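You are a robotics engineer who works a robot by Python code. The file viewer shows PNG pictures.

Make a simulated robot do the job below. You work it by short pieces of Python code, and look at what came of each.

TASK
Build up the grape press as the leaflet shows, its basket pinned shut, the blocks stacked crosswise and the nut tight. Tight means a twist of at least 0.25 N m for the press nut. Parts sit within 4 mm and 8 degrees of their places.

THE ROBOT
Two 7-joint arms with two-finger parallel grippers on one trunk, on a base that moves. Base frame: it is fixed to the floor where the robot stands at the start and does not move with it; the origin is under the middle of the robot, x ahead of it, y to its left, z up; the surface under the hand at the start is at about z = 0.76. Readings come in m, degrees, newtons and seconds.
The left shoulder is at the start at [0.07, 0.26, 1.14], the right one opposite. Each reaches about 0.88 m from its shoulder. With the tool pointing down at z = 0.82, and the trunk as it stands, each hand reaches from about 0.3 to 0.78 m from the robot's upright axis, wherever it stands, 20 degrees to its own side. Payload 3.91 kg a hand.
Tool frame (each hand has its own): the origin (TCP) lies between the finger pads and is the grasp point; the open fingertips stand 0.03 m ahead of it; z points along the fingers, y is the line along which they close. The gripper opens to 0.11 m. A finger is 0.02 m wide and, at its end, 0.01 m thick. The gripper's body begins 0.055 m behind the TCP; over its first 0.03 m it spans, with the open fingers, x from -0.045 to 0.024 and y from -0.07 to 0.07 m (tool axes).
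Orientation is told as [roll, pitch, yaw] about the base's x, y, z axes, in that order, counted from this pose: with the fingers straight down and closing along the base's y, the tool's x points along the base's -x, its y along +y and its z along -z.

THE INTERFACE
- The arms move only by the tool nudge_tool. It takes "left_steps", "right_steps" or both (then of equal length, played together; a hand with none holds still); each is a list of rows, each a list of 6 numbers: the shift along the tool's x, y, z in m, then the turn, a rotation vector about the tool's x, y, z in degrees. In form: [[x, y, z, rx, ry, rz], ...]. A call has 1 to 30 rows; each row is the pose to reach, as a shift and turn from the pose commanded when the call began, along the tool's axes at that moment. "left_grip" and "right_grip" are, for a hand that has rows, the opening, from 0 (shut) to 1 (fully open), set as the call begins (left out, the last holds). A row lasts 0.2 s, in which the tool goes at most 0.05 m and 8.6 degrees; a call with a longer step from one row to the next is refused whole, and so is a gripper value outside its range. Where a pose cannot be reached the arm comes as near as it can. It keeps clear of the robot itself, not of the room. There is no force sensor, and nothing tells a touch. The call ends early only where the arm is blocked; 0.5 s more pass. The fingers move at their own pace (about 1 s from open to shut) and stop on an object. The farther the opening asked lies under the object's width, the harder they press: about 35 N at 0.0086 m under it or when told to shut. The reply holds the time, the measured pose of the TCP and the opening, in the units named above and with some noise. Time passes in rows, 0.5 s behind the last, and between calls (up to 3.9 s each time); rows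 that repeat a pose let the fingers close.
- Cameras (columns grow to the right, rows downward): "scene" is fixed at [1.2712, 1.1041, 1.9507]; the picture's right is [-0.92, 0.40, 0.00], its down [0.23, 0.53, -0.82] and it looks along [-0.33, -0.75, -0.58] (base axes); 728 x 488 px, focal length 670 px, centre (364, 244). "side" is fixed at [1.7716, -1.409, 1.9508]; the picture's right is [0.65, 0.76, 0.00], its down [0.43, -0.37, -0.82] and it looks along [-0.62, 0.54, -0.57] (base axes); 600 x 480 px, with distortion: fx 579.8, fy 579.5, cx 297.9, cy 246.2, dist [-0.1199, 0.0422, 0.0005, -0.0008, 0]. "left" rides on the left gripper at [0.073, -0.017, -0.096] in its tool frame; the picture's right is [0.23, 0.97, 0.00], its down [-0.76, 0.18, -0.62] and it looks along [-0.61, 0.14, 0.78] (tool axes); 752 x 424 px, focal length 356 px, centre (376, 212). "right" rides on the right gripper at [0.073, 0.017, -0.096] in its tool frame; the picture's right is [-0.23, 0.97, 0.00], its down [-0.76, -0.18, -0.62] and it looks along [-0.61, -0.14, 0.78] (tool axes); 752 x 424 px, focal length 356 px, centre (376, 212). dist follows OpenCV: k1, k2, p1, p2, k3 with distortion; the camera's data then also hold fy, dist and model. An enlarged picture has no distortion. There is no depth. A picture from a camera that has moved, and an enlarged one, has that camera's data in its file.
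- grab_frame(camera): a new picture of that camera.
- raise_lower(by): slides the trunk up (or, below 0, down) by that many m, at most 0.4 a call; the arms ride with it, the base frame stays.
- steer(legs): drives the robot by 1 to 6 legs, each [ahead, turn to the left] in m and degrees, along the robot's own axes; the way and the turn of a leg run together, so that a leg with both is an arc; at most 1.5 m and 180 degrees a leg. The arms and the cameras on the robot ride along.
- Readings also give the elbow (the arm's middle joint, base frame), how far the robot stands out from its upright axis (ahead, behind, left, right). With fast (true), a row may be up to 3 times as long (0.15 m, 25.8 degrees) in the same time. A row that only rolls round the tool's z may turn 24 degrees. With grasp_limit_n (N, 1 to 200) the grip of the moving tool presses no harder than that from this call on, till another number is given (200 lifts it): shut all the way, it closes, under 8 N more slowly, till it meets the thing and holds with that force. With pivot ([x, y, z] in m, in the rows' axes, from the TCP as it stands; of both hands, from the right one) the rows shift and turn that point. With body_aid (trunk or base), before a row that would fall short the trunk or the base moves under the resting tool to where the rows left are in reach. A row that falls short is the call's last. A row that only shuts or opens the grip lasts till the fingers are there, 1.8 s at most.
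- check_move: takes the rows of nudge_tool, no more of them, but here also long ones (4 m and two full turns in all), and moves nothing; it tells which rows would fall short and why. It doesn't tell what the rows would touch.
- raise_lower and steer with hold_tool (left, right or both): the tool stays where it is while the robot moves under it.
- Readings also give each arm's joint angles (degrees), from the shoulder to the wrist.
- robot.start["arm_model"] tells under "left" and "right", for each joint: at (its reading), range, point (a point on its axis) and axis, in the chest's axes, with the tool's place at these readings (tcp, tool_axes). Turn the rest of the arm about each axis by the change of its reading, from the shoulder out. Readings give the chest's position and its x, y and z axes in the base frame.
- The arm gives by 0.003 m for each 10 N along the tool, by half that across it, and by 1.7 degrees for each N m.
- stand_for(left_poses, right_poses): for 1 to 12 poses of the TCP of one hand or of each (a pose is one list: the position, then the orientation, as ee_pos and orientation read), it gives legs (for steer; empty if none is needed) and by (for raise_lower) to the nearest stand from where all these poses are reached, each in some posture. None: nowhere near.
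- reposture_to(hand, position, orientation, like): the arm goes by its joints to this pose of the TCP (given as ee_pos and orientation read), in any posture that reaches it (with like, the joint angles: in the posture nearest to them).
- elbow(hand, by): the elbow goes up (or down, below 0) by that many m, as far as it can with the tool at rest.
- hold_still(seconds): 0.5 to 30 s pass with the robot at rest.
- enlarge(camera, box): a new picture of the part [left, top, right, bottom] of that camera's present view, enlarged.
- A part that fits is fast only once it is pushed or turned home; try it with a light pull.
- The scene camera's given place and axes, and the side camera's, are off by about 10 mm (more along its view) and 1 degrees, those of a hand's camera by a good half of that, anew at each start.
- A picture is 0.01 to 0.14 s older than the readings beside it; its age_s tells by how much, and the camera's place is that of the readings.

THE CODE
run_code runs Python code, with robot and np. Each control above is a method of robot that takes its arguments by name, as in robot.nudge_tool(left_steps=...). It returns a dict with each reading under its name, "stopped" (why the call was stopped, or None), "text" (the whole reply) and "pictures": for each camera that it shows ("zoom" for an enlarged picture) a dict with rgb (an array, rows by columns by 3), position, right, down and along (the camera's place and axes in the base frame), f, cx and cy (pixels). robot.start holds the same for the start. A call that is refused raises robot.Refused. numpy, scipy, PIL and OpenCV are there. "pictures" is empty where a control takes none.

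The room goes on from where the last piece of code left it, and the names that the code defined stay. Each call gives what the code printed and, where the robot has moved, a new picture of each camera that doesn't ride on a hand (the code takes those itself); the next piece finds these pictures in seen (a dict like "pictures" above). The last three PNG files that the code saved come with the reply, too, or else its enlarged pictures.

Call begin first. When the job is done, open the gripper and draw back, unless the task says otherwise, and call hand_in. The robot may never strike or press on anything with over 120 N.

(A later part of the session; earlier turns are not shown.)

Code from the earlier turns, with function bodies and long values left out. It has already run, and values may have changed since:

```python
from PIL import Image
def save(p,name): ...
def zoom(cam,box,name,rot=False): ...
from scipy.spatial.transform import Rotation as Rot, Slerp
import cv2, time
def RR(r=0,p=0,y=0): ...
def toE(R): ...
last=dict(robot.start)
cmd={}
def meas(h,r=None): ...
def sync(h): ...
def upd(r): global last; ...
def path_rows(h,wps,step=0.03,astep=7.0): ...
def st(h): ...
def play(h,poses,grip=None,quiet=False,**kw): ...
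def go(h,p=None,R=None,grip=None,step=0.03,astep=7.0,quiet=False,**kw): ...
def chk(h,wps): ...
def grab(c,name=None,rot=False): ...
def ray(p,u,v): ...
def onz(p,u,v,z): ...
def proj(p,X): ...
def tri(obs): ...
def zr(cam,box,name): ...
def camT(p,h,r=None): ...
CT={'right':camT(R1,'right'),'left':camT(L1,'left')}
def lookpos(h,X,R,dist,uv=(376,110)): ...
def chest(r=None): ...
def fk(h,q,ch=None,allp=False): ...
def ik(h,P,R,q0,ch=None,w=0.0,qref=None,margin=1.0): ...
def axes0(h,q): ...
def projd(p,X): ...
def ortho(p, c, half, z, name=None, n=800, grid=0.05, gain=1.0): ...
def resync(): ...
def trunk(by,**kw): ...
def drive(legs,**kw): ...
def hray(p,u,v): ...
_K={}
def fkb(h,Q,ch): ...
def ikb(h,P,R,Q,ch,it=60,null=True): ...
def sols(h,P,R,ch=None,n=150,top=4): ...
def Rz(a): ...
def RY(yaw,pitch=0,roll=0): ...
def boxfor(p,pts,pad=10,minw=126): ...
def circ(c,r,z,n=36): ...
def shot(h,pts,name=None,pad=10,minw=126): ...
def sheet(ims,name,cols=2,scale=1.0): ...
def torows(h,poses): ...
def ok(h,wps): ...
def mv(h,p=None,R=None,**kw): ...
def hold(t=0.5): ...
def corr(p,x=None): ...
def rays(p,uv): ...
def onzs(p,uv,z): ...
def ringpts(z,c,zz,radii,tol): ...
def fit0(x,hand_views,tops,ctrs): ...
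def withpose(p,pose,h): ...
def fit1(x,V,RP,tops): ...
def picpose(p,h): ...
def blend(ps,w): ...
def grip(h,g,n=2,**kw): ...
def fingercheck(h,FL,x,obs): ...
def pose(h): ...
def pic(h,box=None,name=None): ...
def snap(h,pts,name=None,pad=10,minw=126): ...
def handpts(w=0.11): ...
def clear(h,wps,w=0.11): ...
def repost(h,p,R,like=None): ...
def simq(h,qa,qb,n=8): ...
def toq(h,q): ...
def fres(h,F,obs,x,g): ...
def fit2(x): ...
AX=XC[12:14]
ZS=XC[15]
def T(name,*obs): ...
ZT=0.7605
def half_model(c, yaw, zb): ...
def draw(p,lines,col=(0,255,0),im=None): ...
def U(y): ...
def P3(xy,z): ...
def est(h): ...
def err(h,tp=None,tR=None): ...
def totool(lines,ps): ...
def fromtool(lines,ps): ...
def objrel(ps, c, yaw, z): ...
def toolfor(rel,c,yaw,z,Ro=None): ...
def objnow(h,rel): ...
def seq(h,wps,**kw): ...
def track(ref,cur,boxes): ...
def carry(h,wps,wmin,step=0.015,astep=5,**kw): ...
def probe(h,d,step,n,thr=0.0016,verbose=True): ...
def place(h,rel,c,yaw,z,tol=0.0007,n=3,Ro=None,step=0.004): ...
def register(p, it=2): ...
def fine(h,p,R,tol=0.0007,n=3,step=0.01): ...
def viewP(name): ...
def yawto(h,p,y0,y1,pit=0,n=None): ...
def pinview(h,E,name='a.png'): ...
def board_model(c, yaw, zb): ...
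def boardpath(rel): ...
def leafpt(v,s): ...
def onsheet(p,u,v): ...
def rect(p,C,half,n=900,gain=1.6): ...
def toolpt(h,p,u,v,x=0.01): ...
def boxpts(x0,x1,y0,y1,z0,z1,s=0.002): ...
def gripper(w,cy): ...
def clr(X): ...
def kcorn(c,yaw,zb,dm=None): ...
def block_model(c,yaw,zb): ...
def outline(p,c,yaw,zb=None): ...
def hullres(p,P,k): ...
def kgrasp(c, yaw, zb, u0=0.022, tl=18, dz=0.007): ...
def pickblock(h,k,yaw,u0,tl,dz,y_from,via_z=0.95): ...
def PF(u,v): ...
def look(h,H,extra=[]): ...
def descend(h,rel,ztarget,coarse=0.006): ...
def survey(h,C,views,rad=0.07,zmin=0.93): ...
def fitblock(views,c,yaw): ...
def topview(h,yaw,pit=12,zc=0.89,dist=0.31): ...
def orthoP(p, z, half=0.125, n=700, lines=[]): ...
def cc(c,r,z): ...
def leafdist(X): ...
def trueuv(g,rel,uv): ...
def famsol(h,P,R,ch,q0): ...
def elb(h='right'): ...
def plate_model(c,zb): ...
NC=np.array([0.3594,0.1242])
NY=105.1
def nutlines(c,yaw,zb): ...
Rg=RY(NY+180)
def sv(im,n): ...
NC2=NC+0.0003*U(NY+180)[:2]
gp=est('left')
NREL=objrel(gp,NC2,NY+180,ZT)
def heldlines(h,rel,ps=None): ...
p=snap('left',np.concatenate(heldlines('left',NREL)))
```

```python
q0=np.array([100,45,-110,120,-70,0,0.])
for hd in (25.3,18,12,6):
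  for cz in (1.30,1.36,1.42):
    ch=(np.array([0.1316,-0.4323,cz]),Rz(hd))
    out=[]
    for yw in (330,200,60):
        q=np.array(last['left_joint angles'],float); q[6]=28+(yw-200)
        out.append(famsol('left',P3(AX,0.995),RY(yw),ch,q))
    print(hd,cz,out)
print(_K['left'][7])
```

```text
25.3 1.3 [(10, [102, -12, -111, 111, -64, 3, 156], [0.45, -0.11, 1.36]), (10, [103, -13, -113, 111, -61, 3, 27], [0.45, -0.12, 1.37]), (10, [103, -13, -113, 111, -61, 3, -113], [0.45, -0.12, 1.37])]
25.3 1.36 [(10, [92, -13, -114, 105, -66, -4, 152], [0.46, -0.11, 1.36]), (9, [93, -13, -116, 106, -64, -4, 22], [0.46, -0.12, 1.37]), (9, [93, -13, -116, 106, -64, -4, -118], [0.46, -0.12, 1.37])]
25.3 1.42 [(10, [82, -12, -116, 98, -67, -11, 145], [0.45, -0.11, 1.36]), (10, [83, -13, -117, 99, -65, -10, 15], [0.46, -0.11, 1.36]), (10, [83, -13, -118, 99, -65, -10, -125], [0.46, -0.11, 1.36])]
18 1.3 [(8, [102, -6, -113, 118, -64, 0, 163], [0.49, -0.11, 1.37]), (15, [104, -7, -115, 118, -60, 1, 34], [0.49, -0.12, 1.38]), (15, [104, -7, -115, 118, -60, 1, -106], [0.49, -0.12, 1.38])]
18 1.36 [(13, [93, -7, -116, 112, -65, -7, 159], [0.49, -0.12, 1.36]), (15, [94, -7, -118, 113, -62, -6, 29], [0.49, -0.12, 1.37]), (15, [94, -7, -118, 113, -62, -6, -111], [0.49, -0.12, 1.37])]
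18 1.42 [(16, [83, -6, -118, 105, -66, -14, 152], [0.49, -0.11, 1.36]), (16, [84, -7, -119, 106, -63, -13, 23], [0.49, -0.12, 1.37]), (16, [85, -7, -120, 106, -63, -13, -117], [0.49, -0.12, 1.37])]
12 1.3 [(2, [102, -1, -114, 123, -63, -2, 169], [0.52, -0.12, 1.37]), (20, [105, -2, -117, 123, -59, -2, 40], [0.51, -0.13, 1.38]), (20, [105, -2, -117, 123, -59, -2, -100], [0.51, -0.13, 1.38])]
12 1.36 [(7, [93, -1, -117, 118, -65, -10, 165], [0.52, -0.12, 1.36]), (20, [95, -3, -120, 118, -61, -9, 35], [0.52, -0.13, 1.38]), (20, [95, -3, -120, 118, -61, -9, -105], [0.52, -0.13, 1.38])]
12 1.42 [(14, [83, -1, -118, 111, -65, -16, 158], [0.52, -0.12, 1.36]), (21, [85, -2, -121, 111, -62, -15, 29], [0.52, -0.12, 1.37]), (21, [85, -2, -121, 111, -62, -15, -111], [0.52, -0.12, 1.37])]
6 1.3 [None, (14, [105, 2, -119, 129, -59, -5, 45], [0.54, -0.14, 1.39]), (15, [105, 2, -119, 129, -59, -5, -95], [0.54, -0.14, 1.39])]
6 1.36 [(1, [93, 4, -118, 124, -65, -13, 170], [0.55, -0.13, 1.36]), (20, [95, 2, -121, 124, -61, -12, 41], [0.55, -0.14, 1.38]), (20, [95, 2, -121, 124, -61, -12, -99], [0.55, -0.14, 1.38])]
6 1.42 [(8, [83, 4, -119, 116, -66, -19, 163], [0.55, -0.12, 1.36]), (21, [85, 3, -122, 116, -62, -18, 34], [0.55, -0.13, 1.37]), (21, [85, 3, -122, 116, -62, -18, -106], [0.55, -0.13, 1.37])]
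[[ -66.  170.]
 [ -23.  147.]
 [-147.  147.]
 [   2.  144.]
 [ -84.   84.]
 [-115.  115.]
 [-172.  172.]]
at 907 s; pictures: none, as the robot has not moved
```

```python
carry('left',[(np.array([0.33,0.10,1.06]),Rg)],0.03,step=0.015)
drive([[0,-7.3]])
st('left'); st('right')
W=[(np.array([0.42,-0.10,1.06]),RY(285.1)),(P3(AX+[-0.02,0.09],1.06),RY(285.1)),(P3(AX,1.06),RY(285.1))]
print(clear('left',W,0.034),ok('left',W))
```

```text
left pos [0.3305, 0.0992, 1.0605] ori [-0.1, 0.0, -74.9] w 0.0335 q [103.1, 60.9, -116.2, 123.0, -74.1, -2.6, 49.9] t 909.9
[0.129, -0.4324, 17.8] chest [0.1313, -0.4344, 1.3574] [0.495, 0.284, 0.652, 0.569]
left pos [0.3978, 0.0685, 1.0601] ori [0.1, 0.0, -82.2] w 0.0335 q [103.1, 60.9, -116.1, 123.0, -74.1, -2.6, 49.8] t 911.4
right pos [0.6293, -0.5687, 1.0592] ori [0.0, -0.1, 142.5] w 0.1093 q [103.6, 41.2, -118.6, 123.9, -68.2, -2.1, 45.3] t 911.4
[0.135 0.667 0.063] True
at 911 s; pictures: scene, side
```

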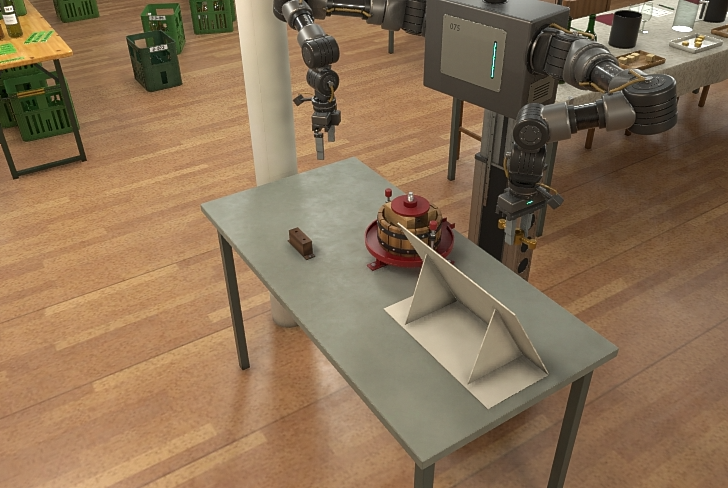

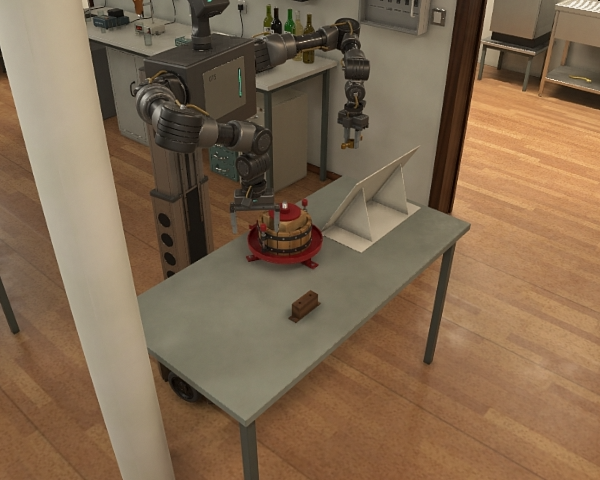

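```python
tgt=P3(AX,0.965)
for yw in (100,120,140):
  for pit in (-35,-45,-55):
    R=RY(yw,pit); p=lookpos('right',tgt,R,0.29,(376,110)); cam=p+R@CT['right'][0]
    X=p+handpts(0.11)@R.T
    W=[(p,R)]
    print(yw,pit,'tcp',p.round(3),'cam',cam.round(3),'elev',np.degrees(np.arcsin((cam[2]-tgt[2])/0.29)).round(0),'minr',np.hypot(*(X[:,:2]-AX).T).min().round(3),'minz',X[:,2].min().round(3),famsol('right',p,R,chest(),last['right_joint angles']))
```

```text
100 -35 tcp [ 0.485 -0.451  1.086] cam [ 0.488 -0.567  1.122] elev 33.0 minr 0.114 minz 1.058 None
100 -45 tcp [ 0.489 -0.47   1.062] cam [ 0.493 -0.59   1.078] elev 23.0 minr 0.129 minz 1.035 (1, [75, 58, -103, 142, -32, -19, 73], [0.58, -0.88, 1.29])
100 -55 tcp [ 0.491 -0.484  1.035] cam [ 0.495 -0.606  1.03 ] elev 13.0 minr 0.141 minz 1.006 (7, [57, 65, -96, 136, -21, -9, 53], [0.53, -0.92, 1.25])
120 -35 tcp [ 0.528 -0.439  1.086] cam [ 0.571 -0.547  1.122] elev 33.0 minr 0.114 minz 1.058 (13, [91, 44, -104, 131, -46, 2, 72], [0.63, -0.8, 1.35])
120 -45 tcp [ 0.537 -0.455  1.062] cam [ 0.582 -0.567  1.078] elev 23.0 minr 0.129 minz 1.035 (18, [78, 52, -98, 125, -42, 8, 58], [0.6, -0.85, 1.3])
120 -55 tcp [ 0.545 -0.468  1.035] cam [ 0.59 -0.58  1.03] elev 13.0 minr 0.141 minz 1.006 (26, [66, 56, -92, 118, -37, 17, 46], [0.58, -0.87, 1.26])
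140 -35 tcp [ 0.563 -0.412  1.086] cam [ 0.641 -0.499  1.122] elev 33.0 minr 0.114 minz 1.058 (30, [95, 35, -108, 114, -48, 21, 50], [0.65, -0.74, 1.37])
140 -45 tcp [ 0.578 -0.424  1.062] cam [ 0.659 -0.514  1.078] elev 23.0 minr 0.129 minz 1.035 (37, [87, 39, -106, 106, -46, 30, 40], [0.64, -0.77, 1.33])
140 -55 tcp [ 0.589 -0.434  1.035] cam [ 0.671 -0.524  1.03 ] elev 13.0 minr 0.141 minz 1.006 (40, [80, 40, -105, 97, -44, 40, 32], [0.64, -0.77, 1.3])
at 911 s; pictures: none, as the robot has not moved
```

```python
Rv=RY(130,-55); pv=lookpos('right',tgt,Rv,0.31,(376,110)); print(pv)
W=[(np.array([0.61,-0.52,1.07]),RY(135,-30)),(pv,Rv)]
print(clear('right',W))
if ok('right',W): seq('right',W,step=0.015,astep=5)
hold(1.0)
SPL=[cc(AX,0.00525,ZS),cc(AX,0.008,ZS-0.008),cc(AX,0.02,0.951),cc(AX,0.02,0.933)]
def rview(name=None,lines=None,r=0.035,z0=0.93,z1=1.0):
    p=snap('right',np.r_[circ(AX,r,z0),circ(AX,r,z1)],pad=0)
    if name: sv(draw(p,lines) if lines else p['rgb'],name)
    return p
p=rview('a.png',SPL); p=pic('right',name='b.png')
```

```text
[ 0.57952248 -0.46864487  1.03919576]
[0.236 0.352 0.163]
right pos [0.5772, -0.467, 1.0394] ori [-0.4, -54.7, 130.5] w 0.1093 q [80.5, 49.9, -107.4, 107.4, -35.4, 31.9, 39.7] t 914.4
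at 915 s; pictures: scene, side, a.png, b.png
```

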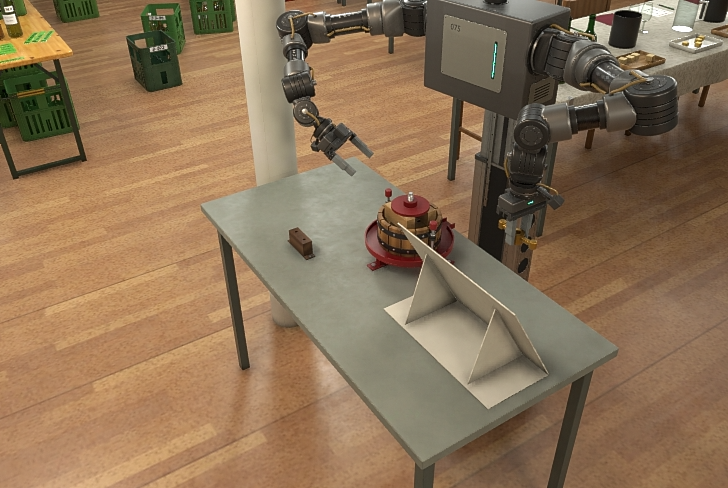

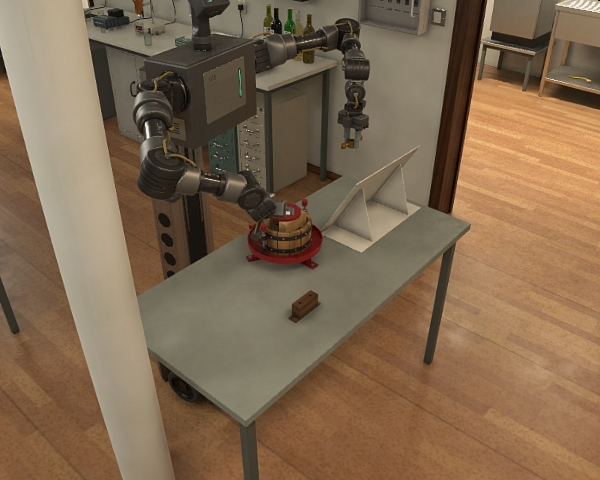

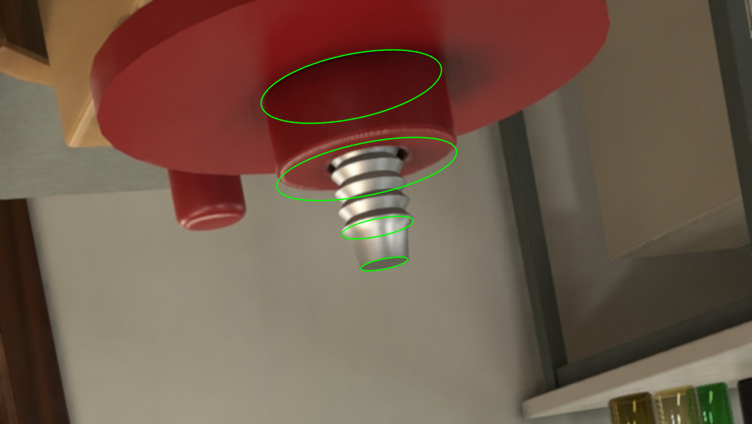

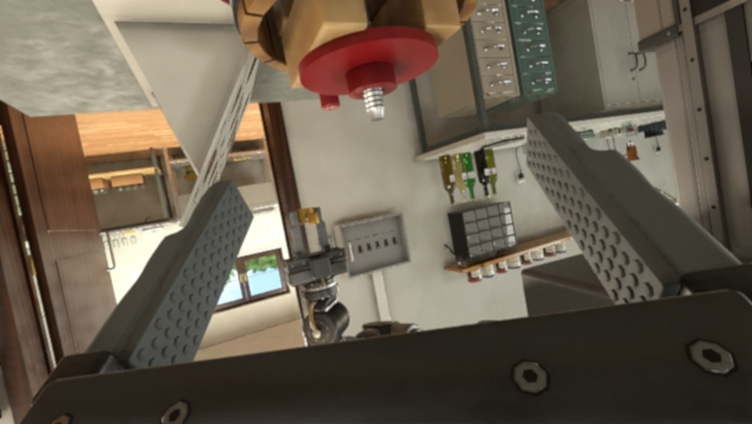

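```python
def elev(p,c=AX,hw=0.03,z0=0.935,z1=0.985,s=12000):
    # rectify onto the vertical plane through c facing the camera
    d=np.array(c)[:2]-np.array(p['position'])[:2]; d/=np.linalg.norm(d); rt=np.array([d[1],-d[0],0])
    xs=np.arange(-hw,hw,1/s); zs=np.arange(z1,z0,-1/s)
    X=P3(c,0)+xs[None,:,None]*rt+zs[:,None,None]*np.array([0,0,1.])
    uv=projd(p,X.reshape(-1,3)).reshape(len(zs),len(xs),2)-0.5
    im=cv2.remap(p['rgb'],uv[...,0].astype(np.float32),uv[...,1].astype(np.float32),cv2.INTER_CUBIC)
    for z in np.arange(np.ceil(z0*200)/200,z1,0.005):
        y=int((z1-z)*s); cv2.line(im,(0,y),(25,y),(0,255,0),1); cv2.putText(im,'%.3f'%z,(27,y+4),0,0.4,(0,255,0),1)
    cv2.line(im,(len(xs)//2,0),(len(xs)//2,12),(0,255,0),1); cv2.line(im,(len(xs)//2,len(zs)-12),(len(xs)//2,len(zs)),(0,255,0),1)
    return im
p=rview(r=0.015,z0=0.945,z1=0.975); sv(elev(p),'a.png')
```

```text
at 915 s; pictures: a.png
```

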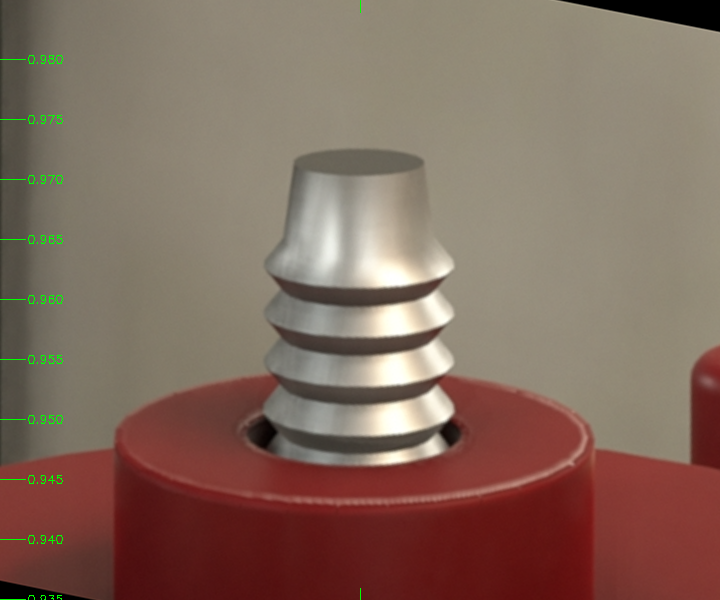

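```python
carry('left',[(np.array([0.42,-0.10,1.06]),RY(285.1)),(P3(AX+[-0.02,0.09],1.06),RY(290)),(P3(AX,1.05),RY(300))],0.03,step=0.015)
place('left',NREL,AX,300,0.980)
hold(0.5)
pr=rview(r=0.03,z0=0.945,z1=1.01); pl=snap('left',np.r_[np.concatenate(heldlines('left',NREL)[:3]),circ(AX,0.03,0.949)])
SPL=[cc(AX,0.00525,ZS),cc(AX,0.008,ZS-0.009),cc(AX,0.02,0.949)]
sv(elev(pr,z0=0.94,z1=1.015,hw=0.04,s=9000),'a.png'); sv(draw(pl,SPL,(0,255,255),draw(pl,heldlines('left',NREL,pl['pose']))),'b.png')
```

```text
left pos [0.4695, -0.3237, 1.0514] ori [-0.2, -0.2, -60.1] w 0.0335 q [97.0, -4.1, -107.4, 117.4, -70.7, -1.8, 132.0] t 923.4
obj [ 0.4705 -0.324   0.9816] [-7.000e-02  2.000e-02 -6.002e+01] err [-0.5  0.1  1.6]
at 928 s; pictures: scene, side, a.png, b.png
```

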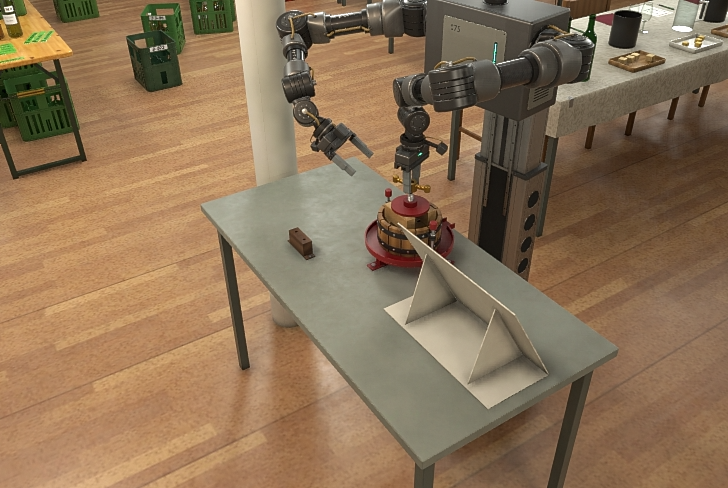

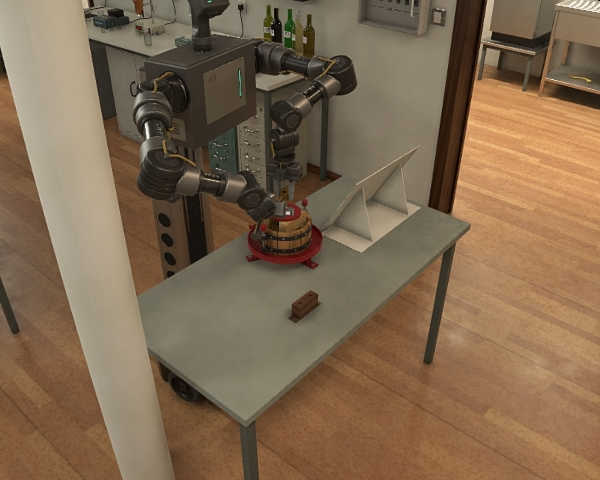

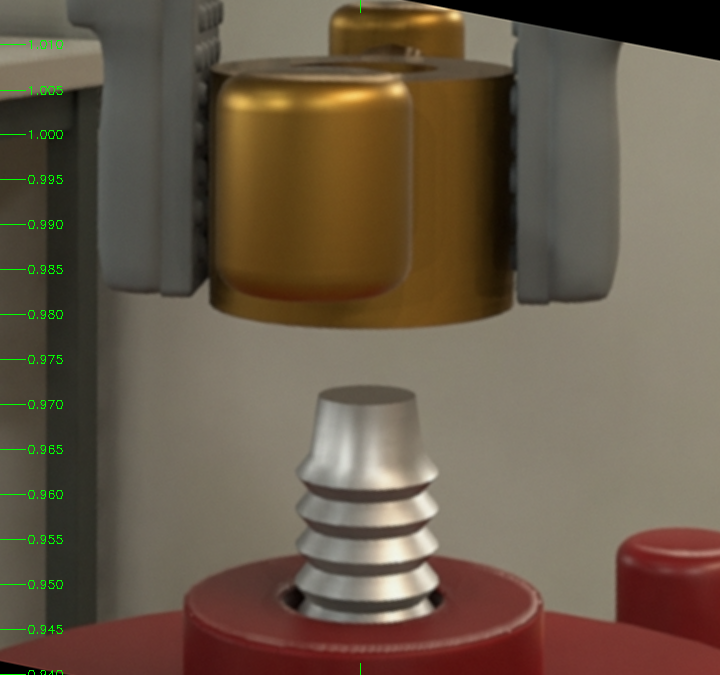

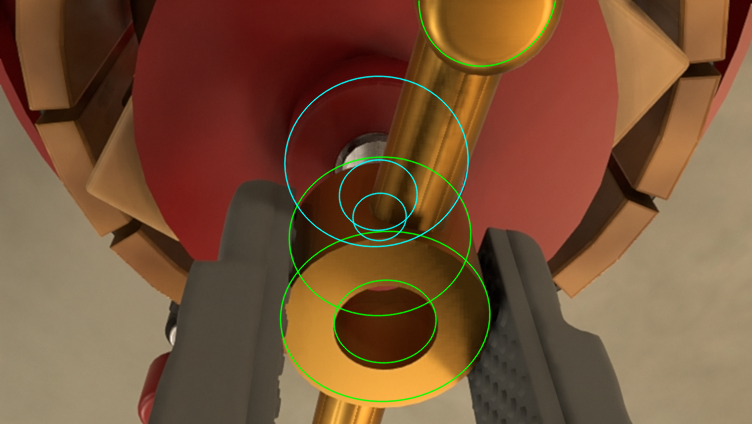

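```python
ims=[]
for yw in (210,120):
    tp,tR=toolfor(NREL,AX,yw,0.979); 
    go('left',cmd['left'][0],tR,quiet=True); place('left',NREL,AX,yw,0.979); hold(0.5)
    pr=rview(r=0.03,z0=0.945,z1=1.01); ims.append(elev(pr,z0=0.94,z1=1.015,hw=0.04,s=9000)); st('left')
sv(np.hstack(ims),'a.png')
```

```text
obj [ 0.4718 -0.3254  0.9794] [-1.0000e-02 -2.8000e-01 -1.5013e+02] err [ 0.8 -1.2  0.4]
left pos [0.4718, -0.3251, 1.0118] ori [-0.1, -0.4, -150.2] w 0.0335 q [97.8, -7.6, -117.5, 114.1, -60.8, -3.7, 40.4] t 935.3
obj [ 0.4708 -0.3246  0.9807] [2.0000e-02 1.7000e-01 1.1997e+02] err [-0.3 -0.4  1.7]
left pos [0.4711, -0.3253, 1.0122] ori [-0.1, 0.0, 119.9] w 0.0335 q [100.2, -9.1, -121.1, 114.6, -56.2, -3.8, -48.4] t 941.7
at 942 s; pictures: scene, side, a.png
```

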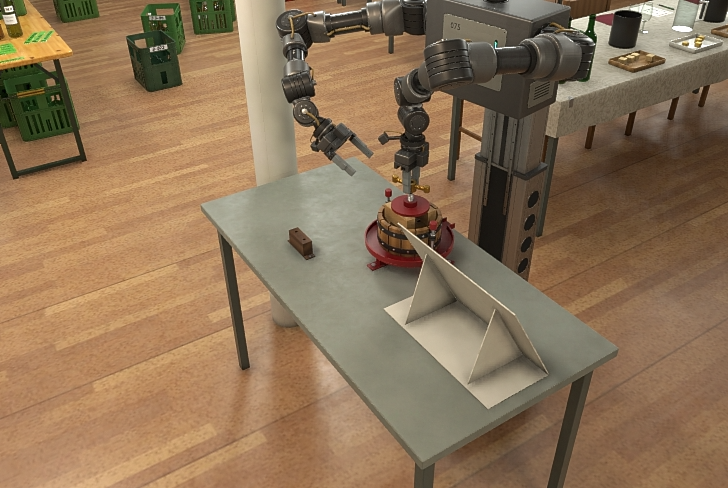

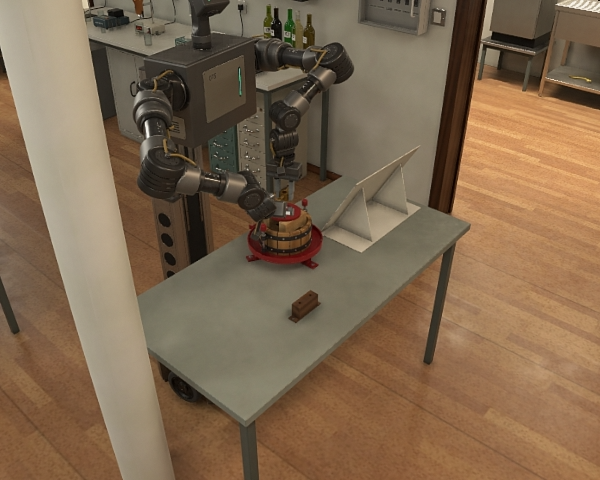

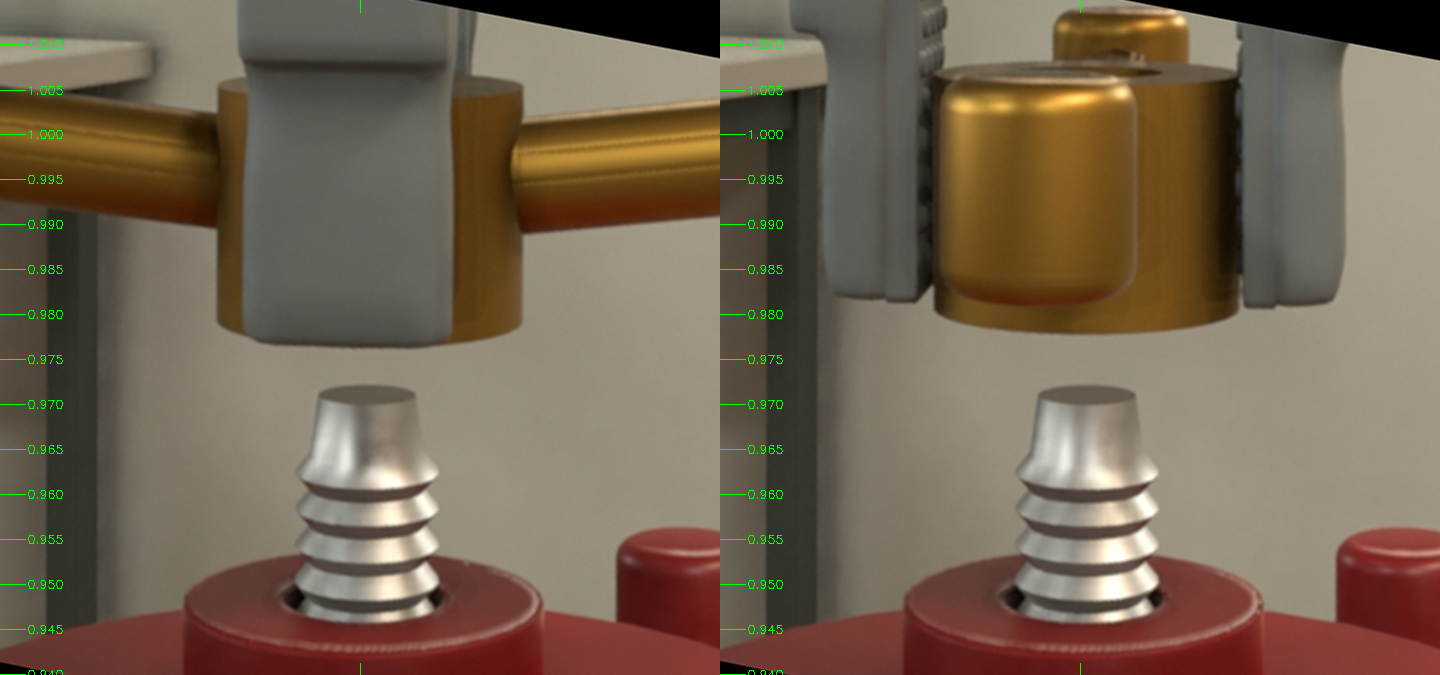

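```python
p0=cmd['left'][0]
W=[(p0,toolfor(NREL,AX,y,0.979)[1]) for y in (190,260,320)]
if ok('left',W): seq('left',W,astep=8)
place('left',NREL,AX,320,0.976)
hit,e=probe('left',[0,0,-1],0.002,13,thr=0.0019); print(hit,objnow('left',NREL))
def side(name=None):
    pr=rview(r=0.03,z0=0.94,z1=1.0); im=elev(pr,z0=0.935,z1=1.005,hw=0.04,s=9000)
    if name: sv(im,name)
    return im
side('a.png')
```

```text
left pos [0.4718, -0.3262, 1.012] ori [-0.2, 0.1, -40.3] w 0.0335 q [92.0, -5.2, -111.1, 113.4, -69.4, -6.3, 148.6] t 947.4
obj [ 0.4707 -0.3249  0.9768] [ 1.00e-02  6.00e-02 -4.04e+01] err [-0.3 -0.7  0.8]
  cmd [ 0.472  -0.3258  1.0057] err [-2.1  2.   0.9] [ 0.01  0.13 -0.38] 0.0335
  cmd [ 0.472  -0.3258  1.0037] err [-1.7  1.7  0.8] [-0.04  0.19 -0.38] 0.0335
  cmd [ 0.472  -0.3258  1.0017] err [-2.1  0.2  0.8] [-0.02  0.14 -0.37] 0.0335
  cmd [ 0.472  -0.3258  0.9997] err [-1.6  1.1  1.2] [-0.02  0.17 -0.35] 0.0335
  cmd [ 0.472  -0.3258  0.9977] err [-1.3  1.   1.8] [-0.01  0.2  -0.35] 0.0335
  cmd [ 0.472  -0.3258  0.9957] err [-0.8  1.8  0.5] [-0.02  0.03 -0.34] 0.0333
  cmd [ 0.472  -0.3258  0.9937] err [-1.   1.8  2.6] [0.04 0.01 0.04] 0.0335
True (array([ 0.47095655, -0.32373338,  0.96458267]), array([ 2.63503997e-02,  3.04780652e-02, -3.99571508e+01]))
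at 955 s; pictures: scene, side, a.png
```

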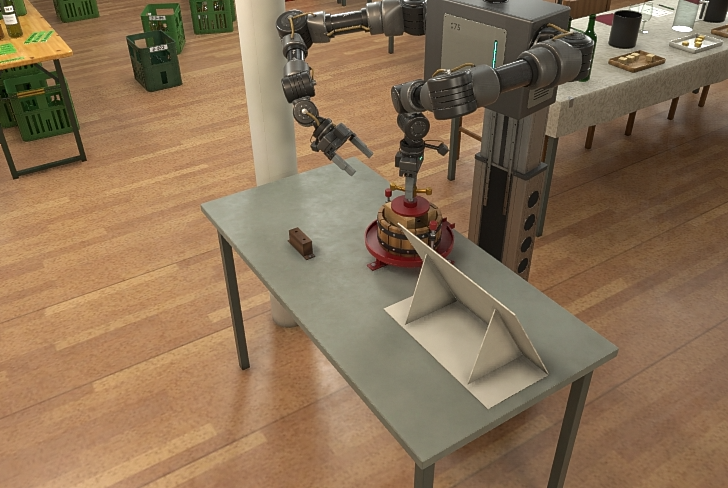

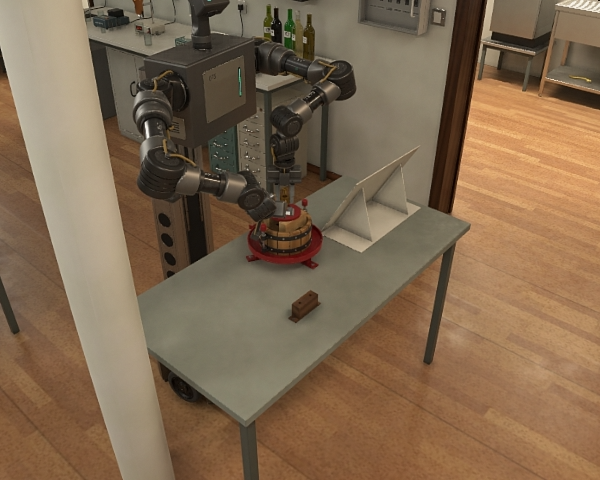

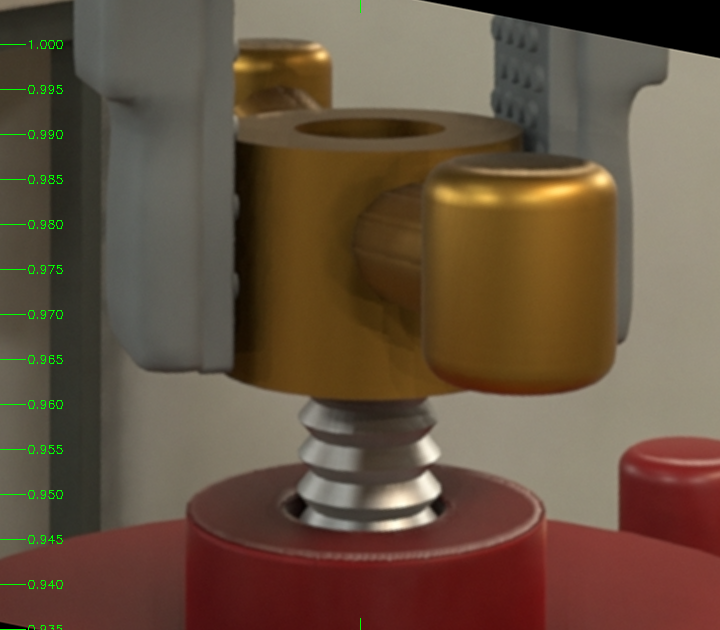

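```python
SY=[320.0]
def yawof(R): 
    x=R@np.array([-1,0,0.]); return np.degrees(np.arctan2(x[1],x[0]))
def twist(h='left'):
    e,Re=est(h); ea=np.degrees(Rot.from_matrix(Re@cmd[h][1].T).as_rotvec()); return e,e-cmd[h][0],ea
def screw(dy,dz,xy=None,astep=5,h='left',rep=1):
    p,R=cmd[h]; n=max(1,int(np.ceil(abs(dy)/astep)))
    p1=p+np.array([0,0,dz]); 
    if xy is not None: p1[:2]=xy
    poses=[(p+(p1-p)*i/n,Rz(dy*i/n)@R) for i in range(1,n+1)]
    good=play(h,poses+[poses[-1]]*rep,quiet=True); SY[0]+=dy
    e,d,ea=twist(h)
    print('yaw %.1f z %.4f err'%(SY[0],e[2]),(d*1000).round(1),ea.round(2),'w',last[h+'_gripper_width'],'j7',last[h+'_joint angles'][6])
    return good,e,d,ea
for i in range(6):
    good,e,d,ea=screw(-30,-0.004/12,xy=AX+[0.0005,-0.0006] if i==0 else None)
    if not good or abs(ea[2])>0.9 or abs(d[2])>0.005: break
side('a.png')
```

```text
yaw 290.0 z 0.9959 err [-0.7  0.8  2.6] [ 0.02 -0.03 -0.11] w 0.0335 j7 118.1
yaw 260.0 z 0.9958 err [-0.4  1.   2.7] [-0.02 -0.02 -0.07] w 0.0335 j7 88.7
yaw 230.0 z 0.9954 err [-0.1  0.9  2.7] [-0.04 -0.06 -0.04] w 0.0335 j7 59.4
yaw 200.0 z 0.9938 err [-0.6  0.8  1.5] [0.01 0.01 0.03] w 0.0335 j7 29.7
yaw 170.0 z 0.9933 err [-0.5  1.2  1.3] [-0.02  0.01  0.02] w 0.0335 j7 -0.2
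yaw 140.0 z 0.9933 err [-1.4  0.6  1.6] [-0.02  0.05  0.05] w 0.0335 j7 -29.6
at 965 s; pictures: scene, side, a.png
```

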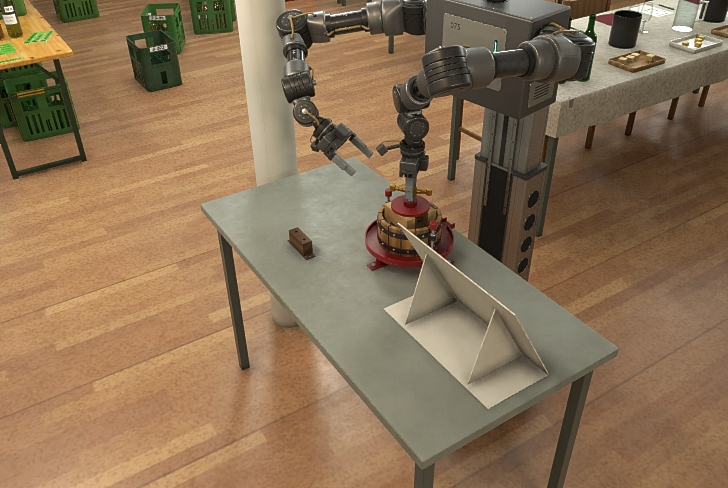

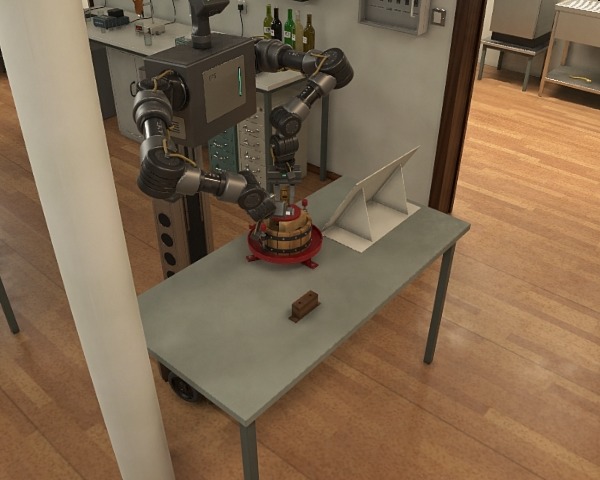

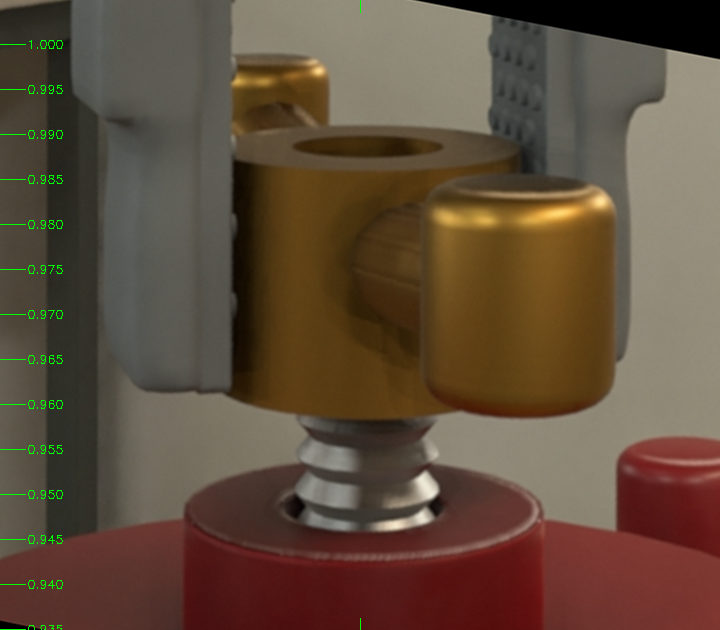

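```python
for i in range(3):
    good,e,d,ea=screw(-30,-0.004/12)
    if not good or abs(ea[2])>0.9 or abs(d[2])>0.005: break
i0=side()
print('pull'); 
for dz in (0.002,0.002,0.0015): screw(0,dz,rep=2)
i1=side()
screw(0,-0.0045,rep=2)
sv(np.hstack([i0,i1]),'a.png')
```

```text
yaw 110.0 z 0.9932 err [-1.6  0.7  1.8] [ 0.   -0.03 -0.2 ] w 0.0335 j7 -59.7
yaw 80.0 z 0.9934 err [-0.7  0.6  2.4] [ 0.   -0.02  0.07] w 0.0335 j7 -89.5
yaw 50.0 z 0.9928 err [-0.3  0.4  2.1] [-0.01  0.06 -0.02] w 0.0335 j7 -119.3
pull
yaw 50.0 z 0.9928 err [-0.3  0.4  0.1] [ 0.14  0.02 -0.03] w 0.0335 j7 -119.2
yaw 50.0 z 0.9929 err [-0.3  0.4 -1.8] [ 0.14  0.02 -0.03] w 0.0335 j7 -119.2
yaw 50.0 z 0.9929 err [-0.3  0.4 -3.3] [ 0.14  0.03 -0.04] w 0.0335 j7 -119.2
yaw 50.0 z 0.9928 err [-0.3  0.4  1.1] [ 0.14  0.02 -0.04] w 0.0335 j7 -119.3
at 972 s; pictures: scene, side, a.png
```

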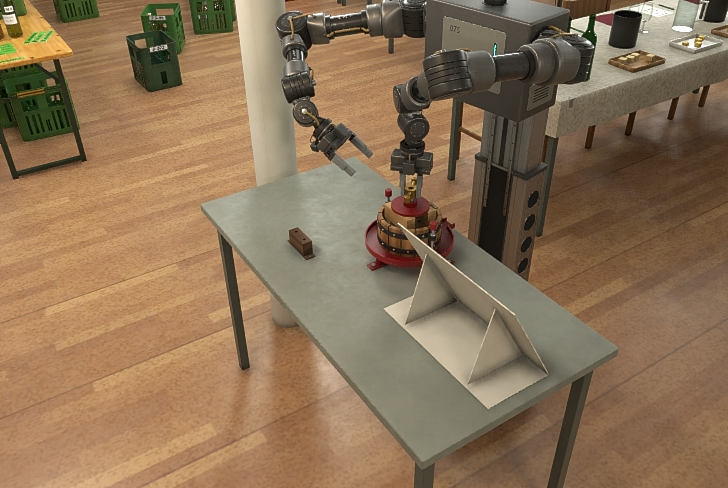

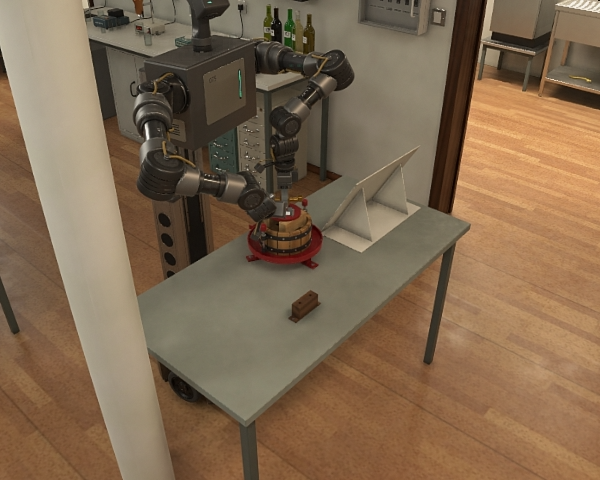

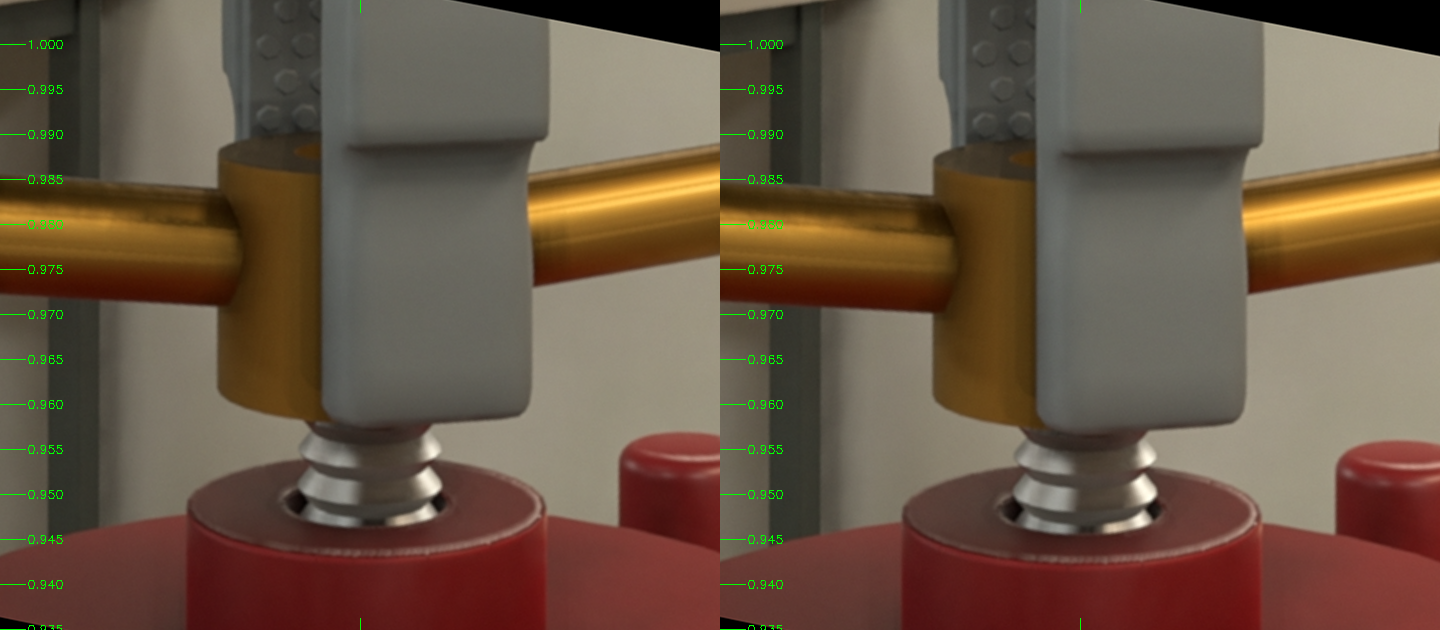

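```python
ZN=[0.9615]  # nut bottom
def regrip(dy=180,h='left'):
    p,R=cmd[h]; grip(h,0.5,3)
    up=P3(p,ZN[0]+0.0317+0.036)
    if not go(h,up,R,step=0.012,quiet=True): raise RuntimeError('up')
    n=int(np.ceil(abs(dy)/8)); 
    if not play(h,[(up,Rz(dy*i/n)@R) for i in range(1,n+1)],quiet=True): raise RuntimeError('wind')
    SY[0]+=dy; R=cmd[h][1]
    e,d,ea=twist(h); xy=AX-0.6*d[:2]
    if not go(h,P3(xy,ZN[0]+0.0317-0.0008),R,step=0.008,quiet=True): raise RuntimeError('down')
    e,d,ea=twist(h)
    if d[2]>0.003: raise RuntimeError('blocked on the way down %s'%d)
    w=grip(h,0,4); e,d,ea=twist(h); print('regrip',w,e.round(4),(d*1000).round(1),ea.round(2))
    if not 0.031<w<0.036: raise RuntimeError('odd width')
def stroke(total=180,piece=30,lim=0.6):
    for i in range(int(round(total/piece))):
        good,e,d,ea=screw(-piece,-0.004*piece/360,xy=AX+[0.0004,-0.0005]); ZN[0]-=0.004*piece/360
        if not good or abs(ea[2])>lim or abs(d[2])>0.005: return False
    return True
ims=[]
for k in range(2):
    regrip(); r=stroke(piece=60); ims.append(side()); print(ZN,r)
    if not r: break
sv(np.hstack(ims),'a.png')
```

```text
regrip 0.0334 [ 0.4707 -0.3249  0.9924] [-1.   0.2 -0. ] [-0.3  -0.06 -0.17]
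yaw 170.0 z 0.9921 err [-1.6  1.   0.4] [-0.25  0.31 -0.15] w 0.0334 j7 -0.9
yaw 110.0 z 0.9910 err [-1.   2.3 -0. ] [ 0.01  0.18 -0.01] w 0.0334 j7 -59.3
yaw 50.0 z 0.9904 err [0.4 2.  0. ] [ 0.25  0.07 -0.14] w 0.0334 j7 -119.4
[0.9594999999999999] True
regrip 0.0332 [ 0.4723 -0.3224  0.9914] [0.7 1.9 1. ] [-0.2  -0.04 -0.31]
yaw 170.0 z 0.9908 err [0.2 0.3 1.1] [-0.21  0.06 -0.07] w 0.0332 j7 -1.2
yaw 110.0 z 0.9907 err [ 0.2 -0.4  1.6] [-0.03  0.26  0.2 ] w 0.0332 j7 -59.0
yaw 50.0 z 0.9896 err [-1.1  0.8  1.2] [-0.18  0.24 -0.07] w 0.0332 j7 -119.2
[0.9574999999999998] True
at 1009 s; pictures: scene, side, a.png
```

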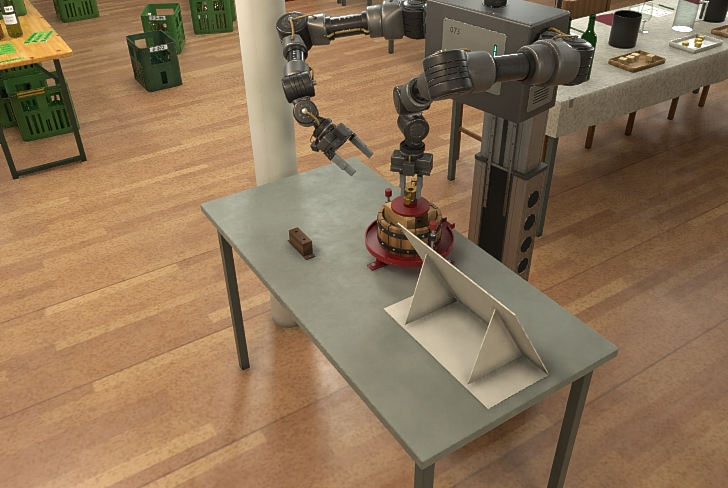

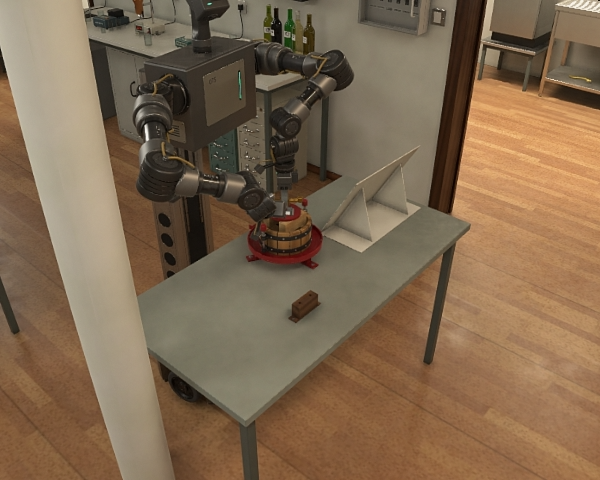

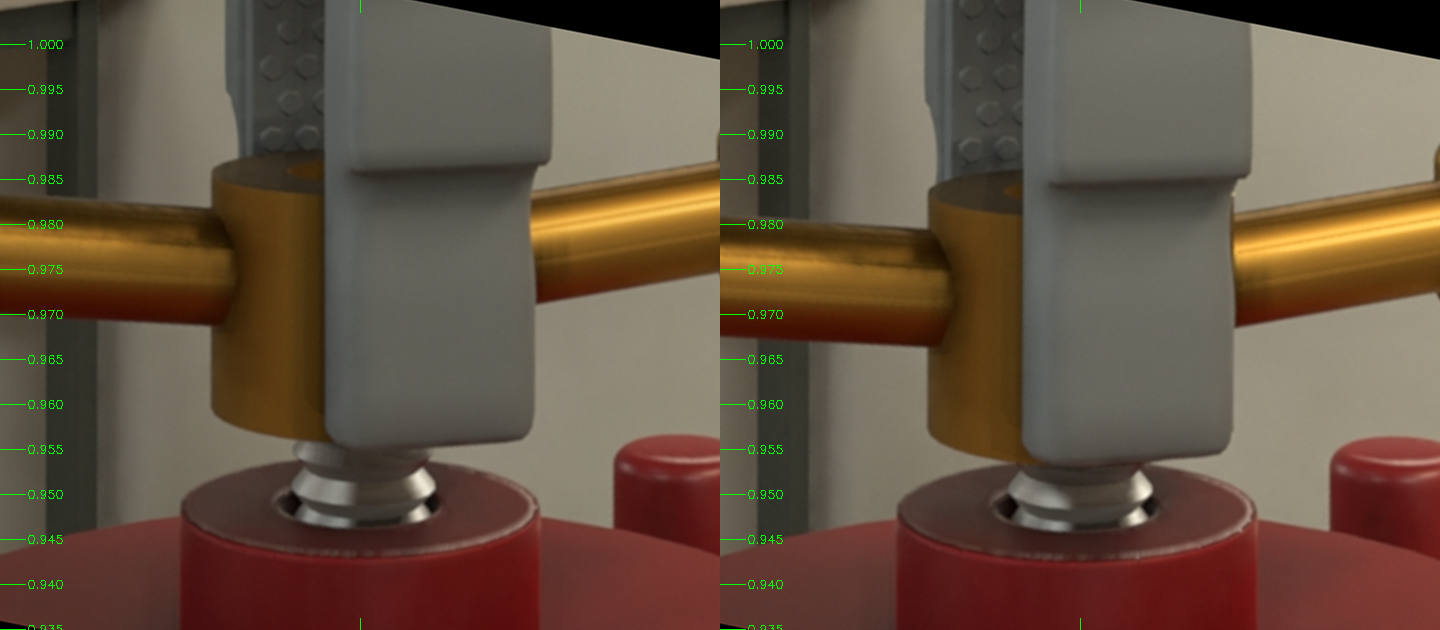

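```python
ims=[]
for k in range(3):
    regrip(); r=stroke(piece=60 if k<2 else 30); ims.append(side()); print(ZN,r)
    if not r: break
sv(np.hstack(ims[-2:]),'a.png')
```

```text
regrip 0.0332 [ 0.4703 -0.325   0.9884] [-1.9  0.4  0. ] [-0.19 -0.1   0.03]
yaw 170.0 z 0.9895 err [-1.5  0.6  1.8] [-0.21  0.11 -0.14] w 0.0332 j7 0.0
yaw 110.0 z 0.9875 err [-0.8  1.4  0.4] [ 0.05  0.18 -0.14] w 0.0332 j7 -58.7
yaw 50.0 z 0.9875 err [-0.1  1.8  1.1] [ 0.18  0.11 -0.36] w 0.0332 j7 -119.2
[0.9554999999999997] True
regrip 0.0334 [ 0.4711 -0.3236  0.9877] [-1.3  1.4  1.3] [-0.15  0.14 -0.14]
yaw 170.0 z 0.9867 err [0.1 0.9 1. ] [0.06 0.19 0.08] w 0.0334 j7 0.3
yaw 110.0 z 0.9864 err [0.1 0.1 1.3] [ 0.1  -0.01  0.07] w 0.0334 j7 -58.7
yaw 50.0 z 0.9856 err [0.1 0.2 1.2] [ 0.09 -0.05  0.06] w 0.0334 j7 -118.7
[0.9534999999999996] True
regrip 0.0335 [ 0.4711 -0.3233  0.9846] [-1.   1.4  0.2] [-0.22  0.04  0.04]
yaw 200.0 z 0.9847 err [-0.1  0.3  0.6] [-0.21  0.12  0.14] w 0.0335 j7 28.5
yaw 170.0 z 0.9842 err [-0.3  0.2  0.5] [-0.02  0.12 -0.22] w 0.0335 j7 -1.2
yaw 140.0 z 0.9837 err [0.4 0.5 0.3] [-0.03  0.27  0.  ] w 0.0335 j7 -29.7
yaw 110.0 z 0.9836 err [0.  0.6 0.6] [0.03 0.07 0.03] w 0.0335 j7 -59.1
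yaw 80.0 z 0.9831 err [ 0.  -0.2  0.4] [ 0.19  0.11 -0.14] w 0.0335 j7 -88.8
yaw 50.0 z 0.9826 err [-0.4  0.2  0.2] [ 0.26 -0.07  0.05] w 0.0335 j7 -118.1
[0.9514999999999998] True
at 1065 s; pictures: scene, side, a.png
```

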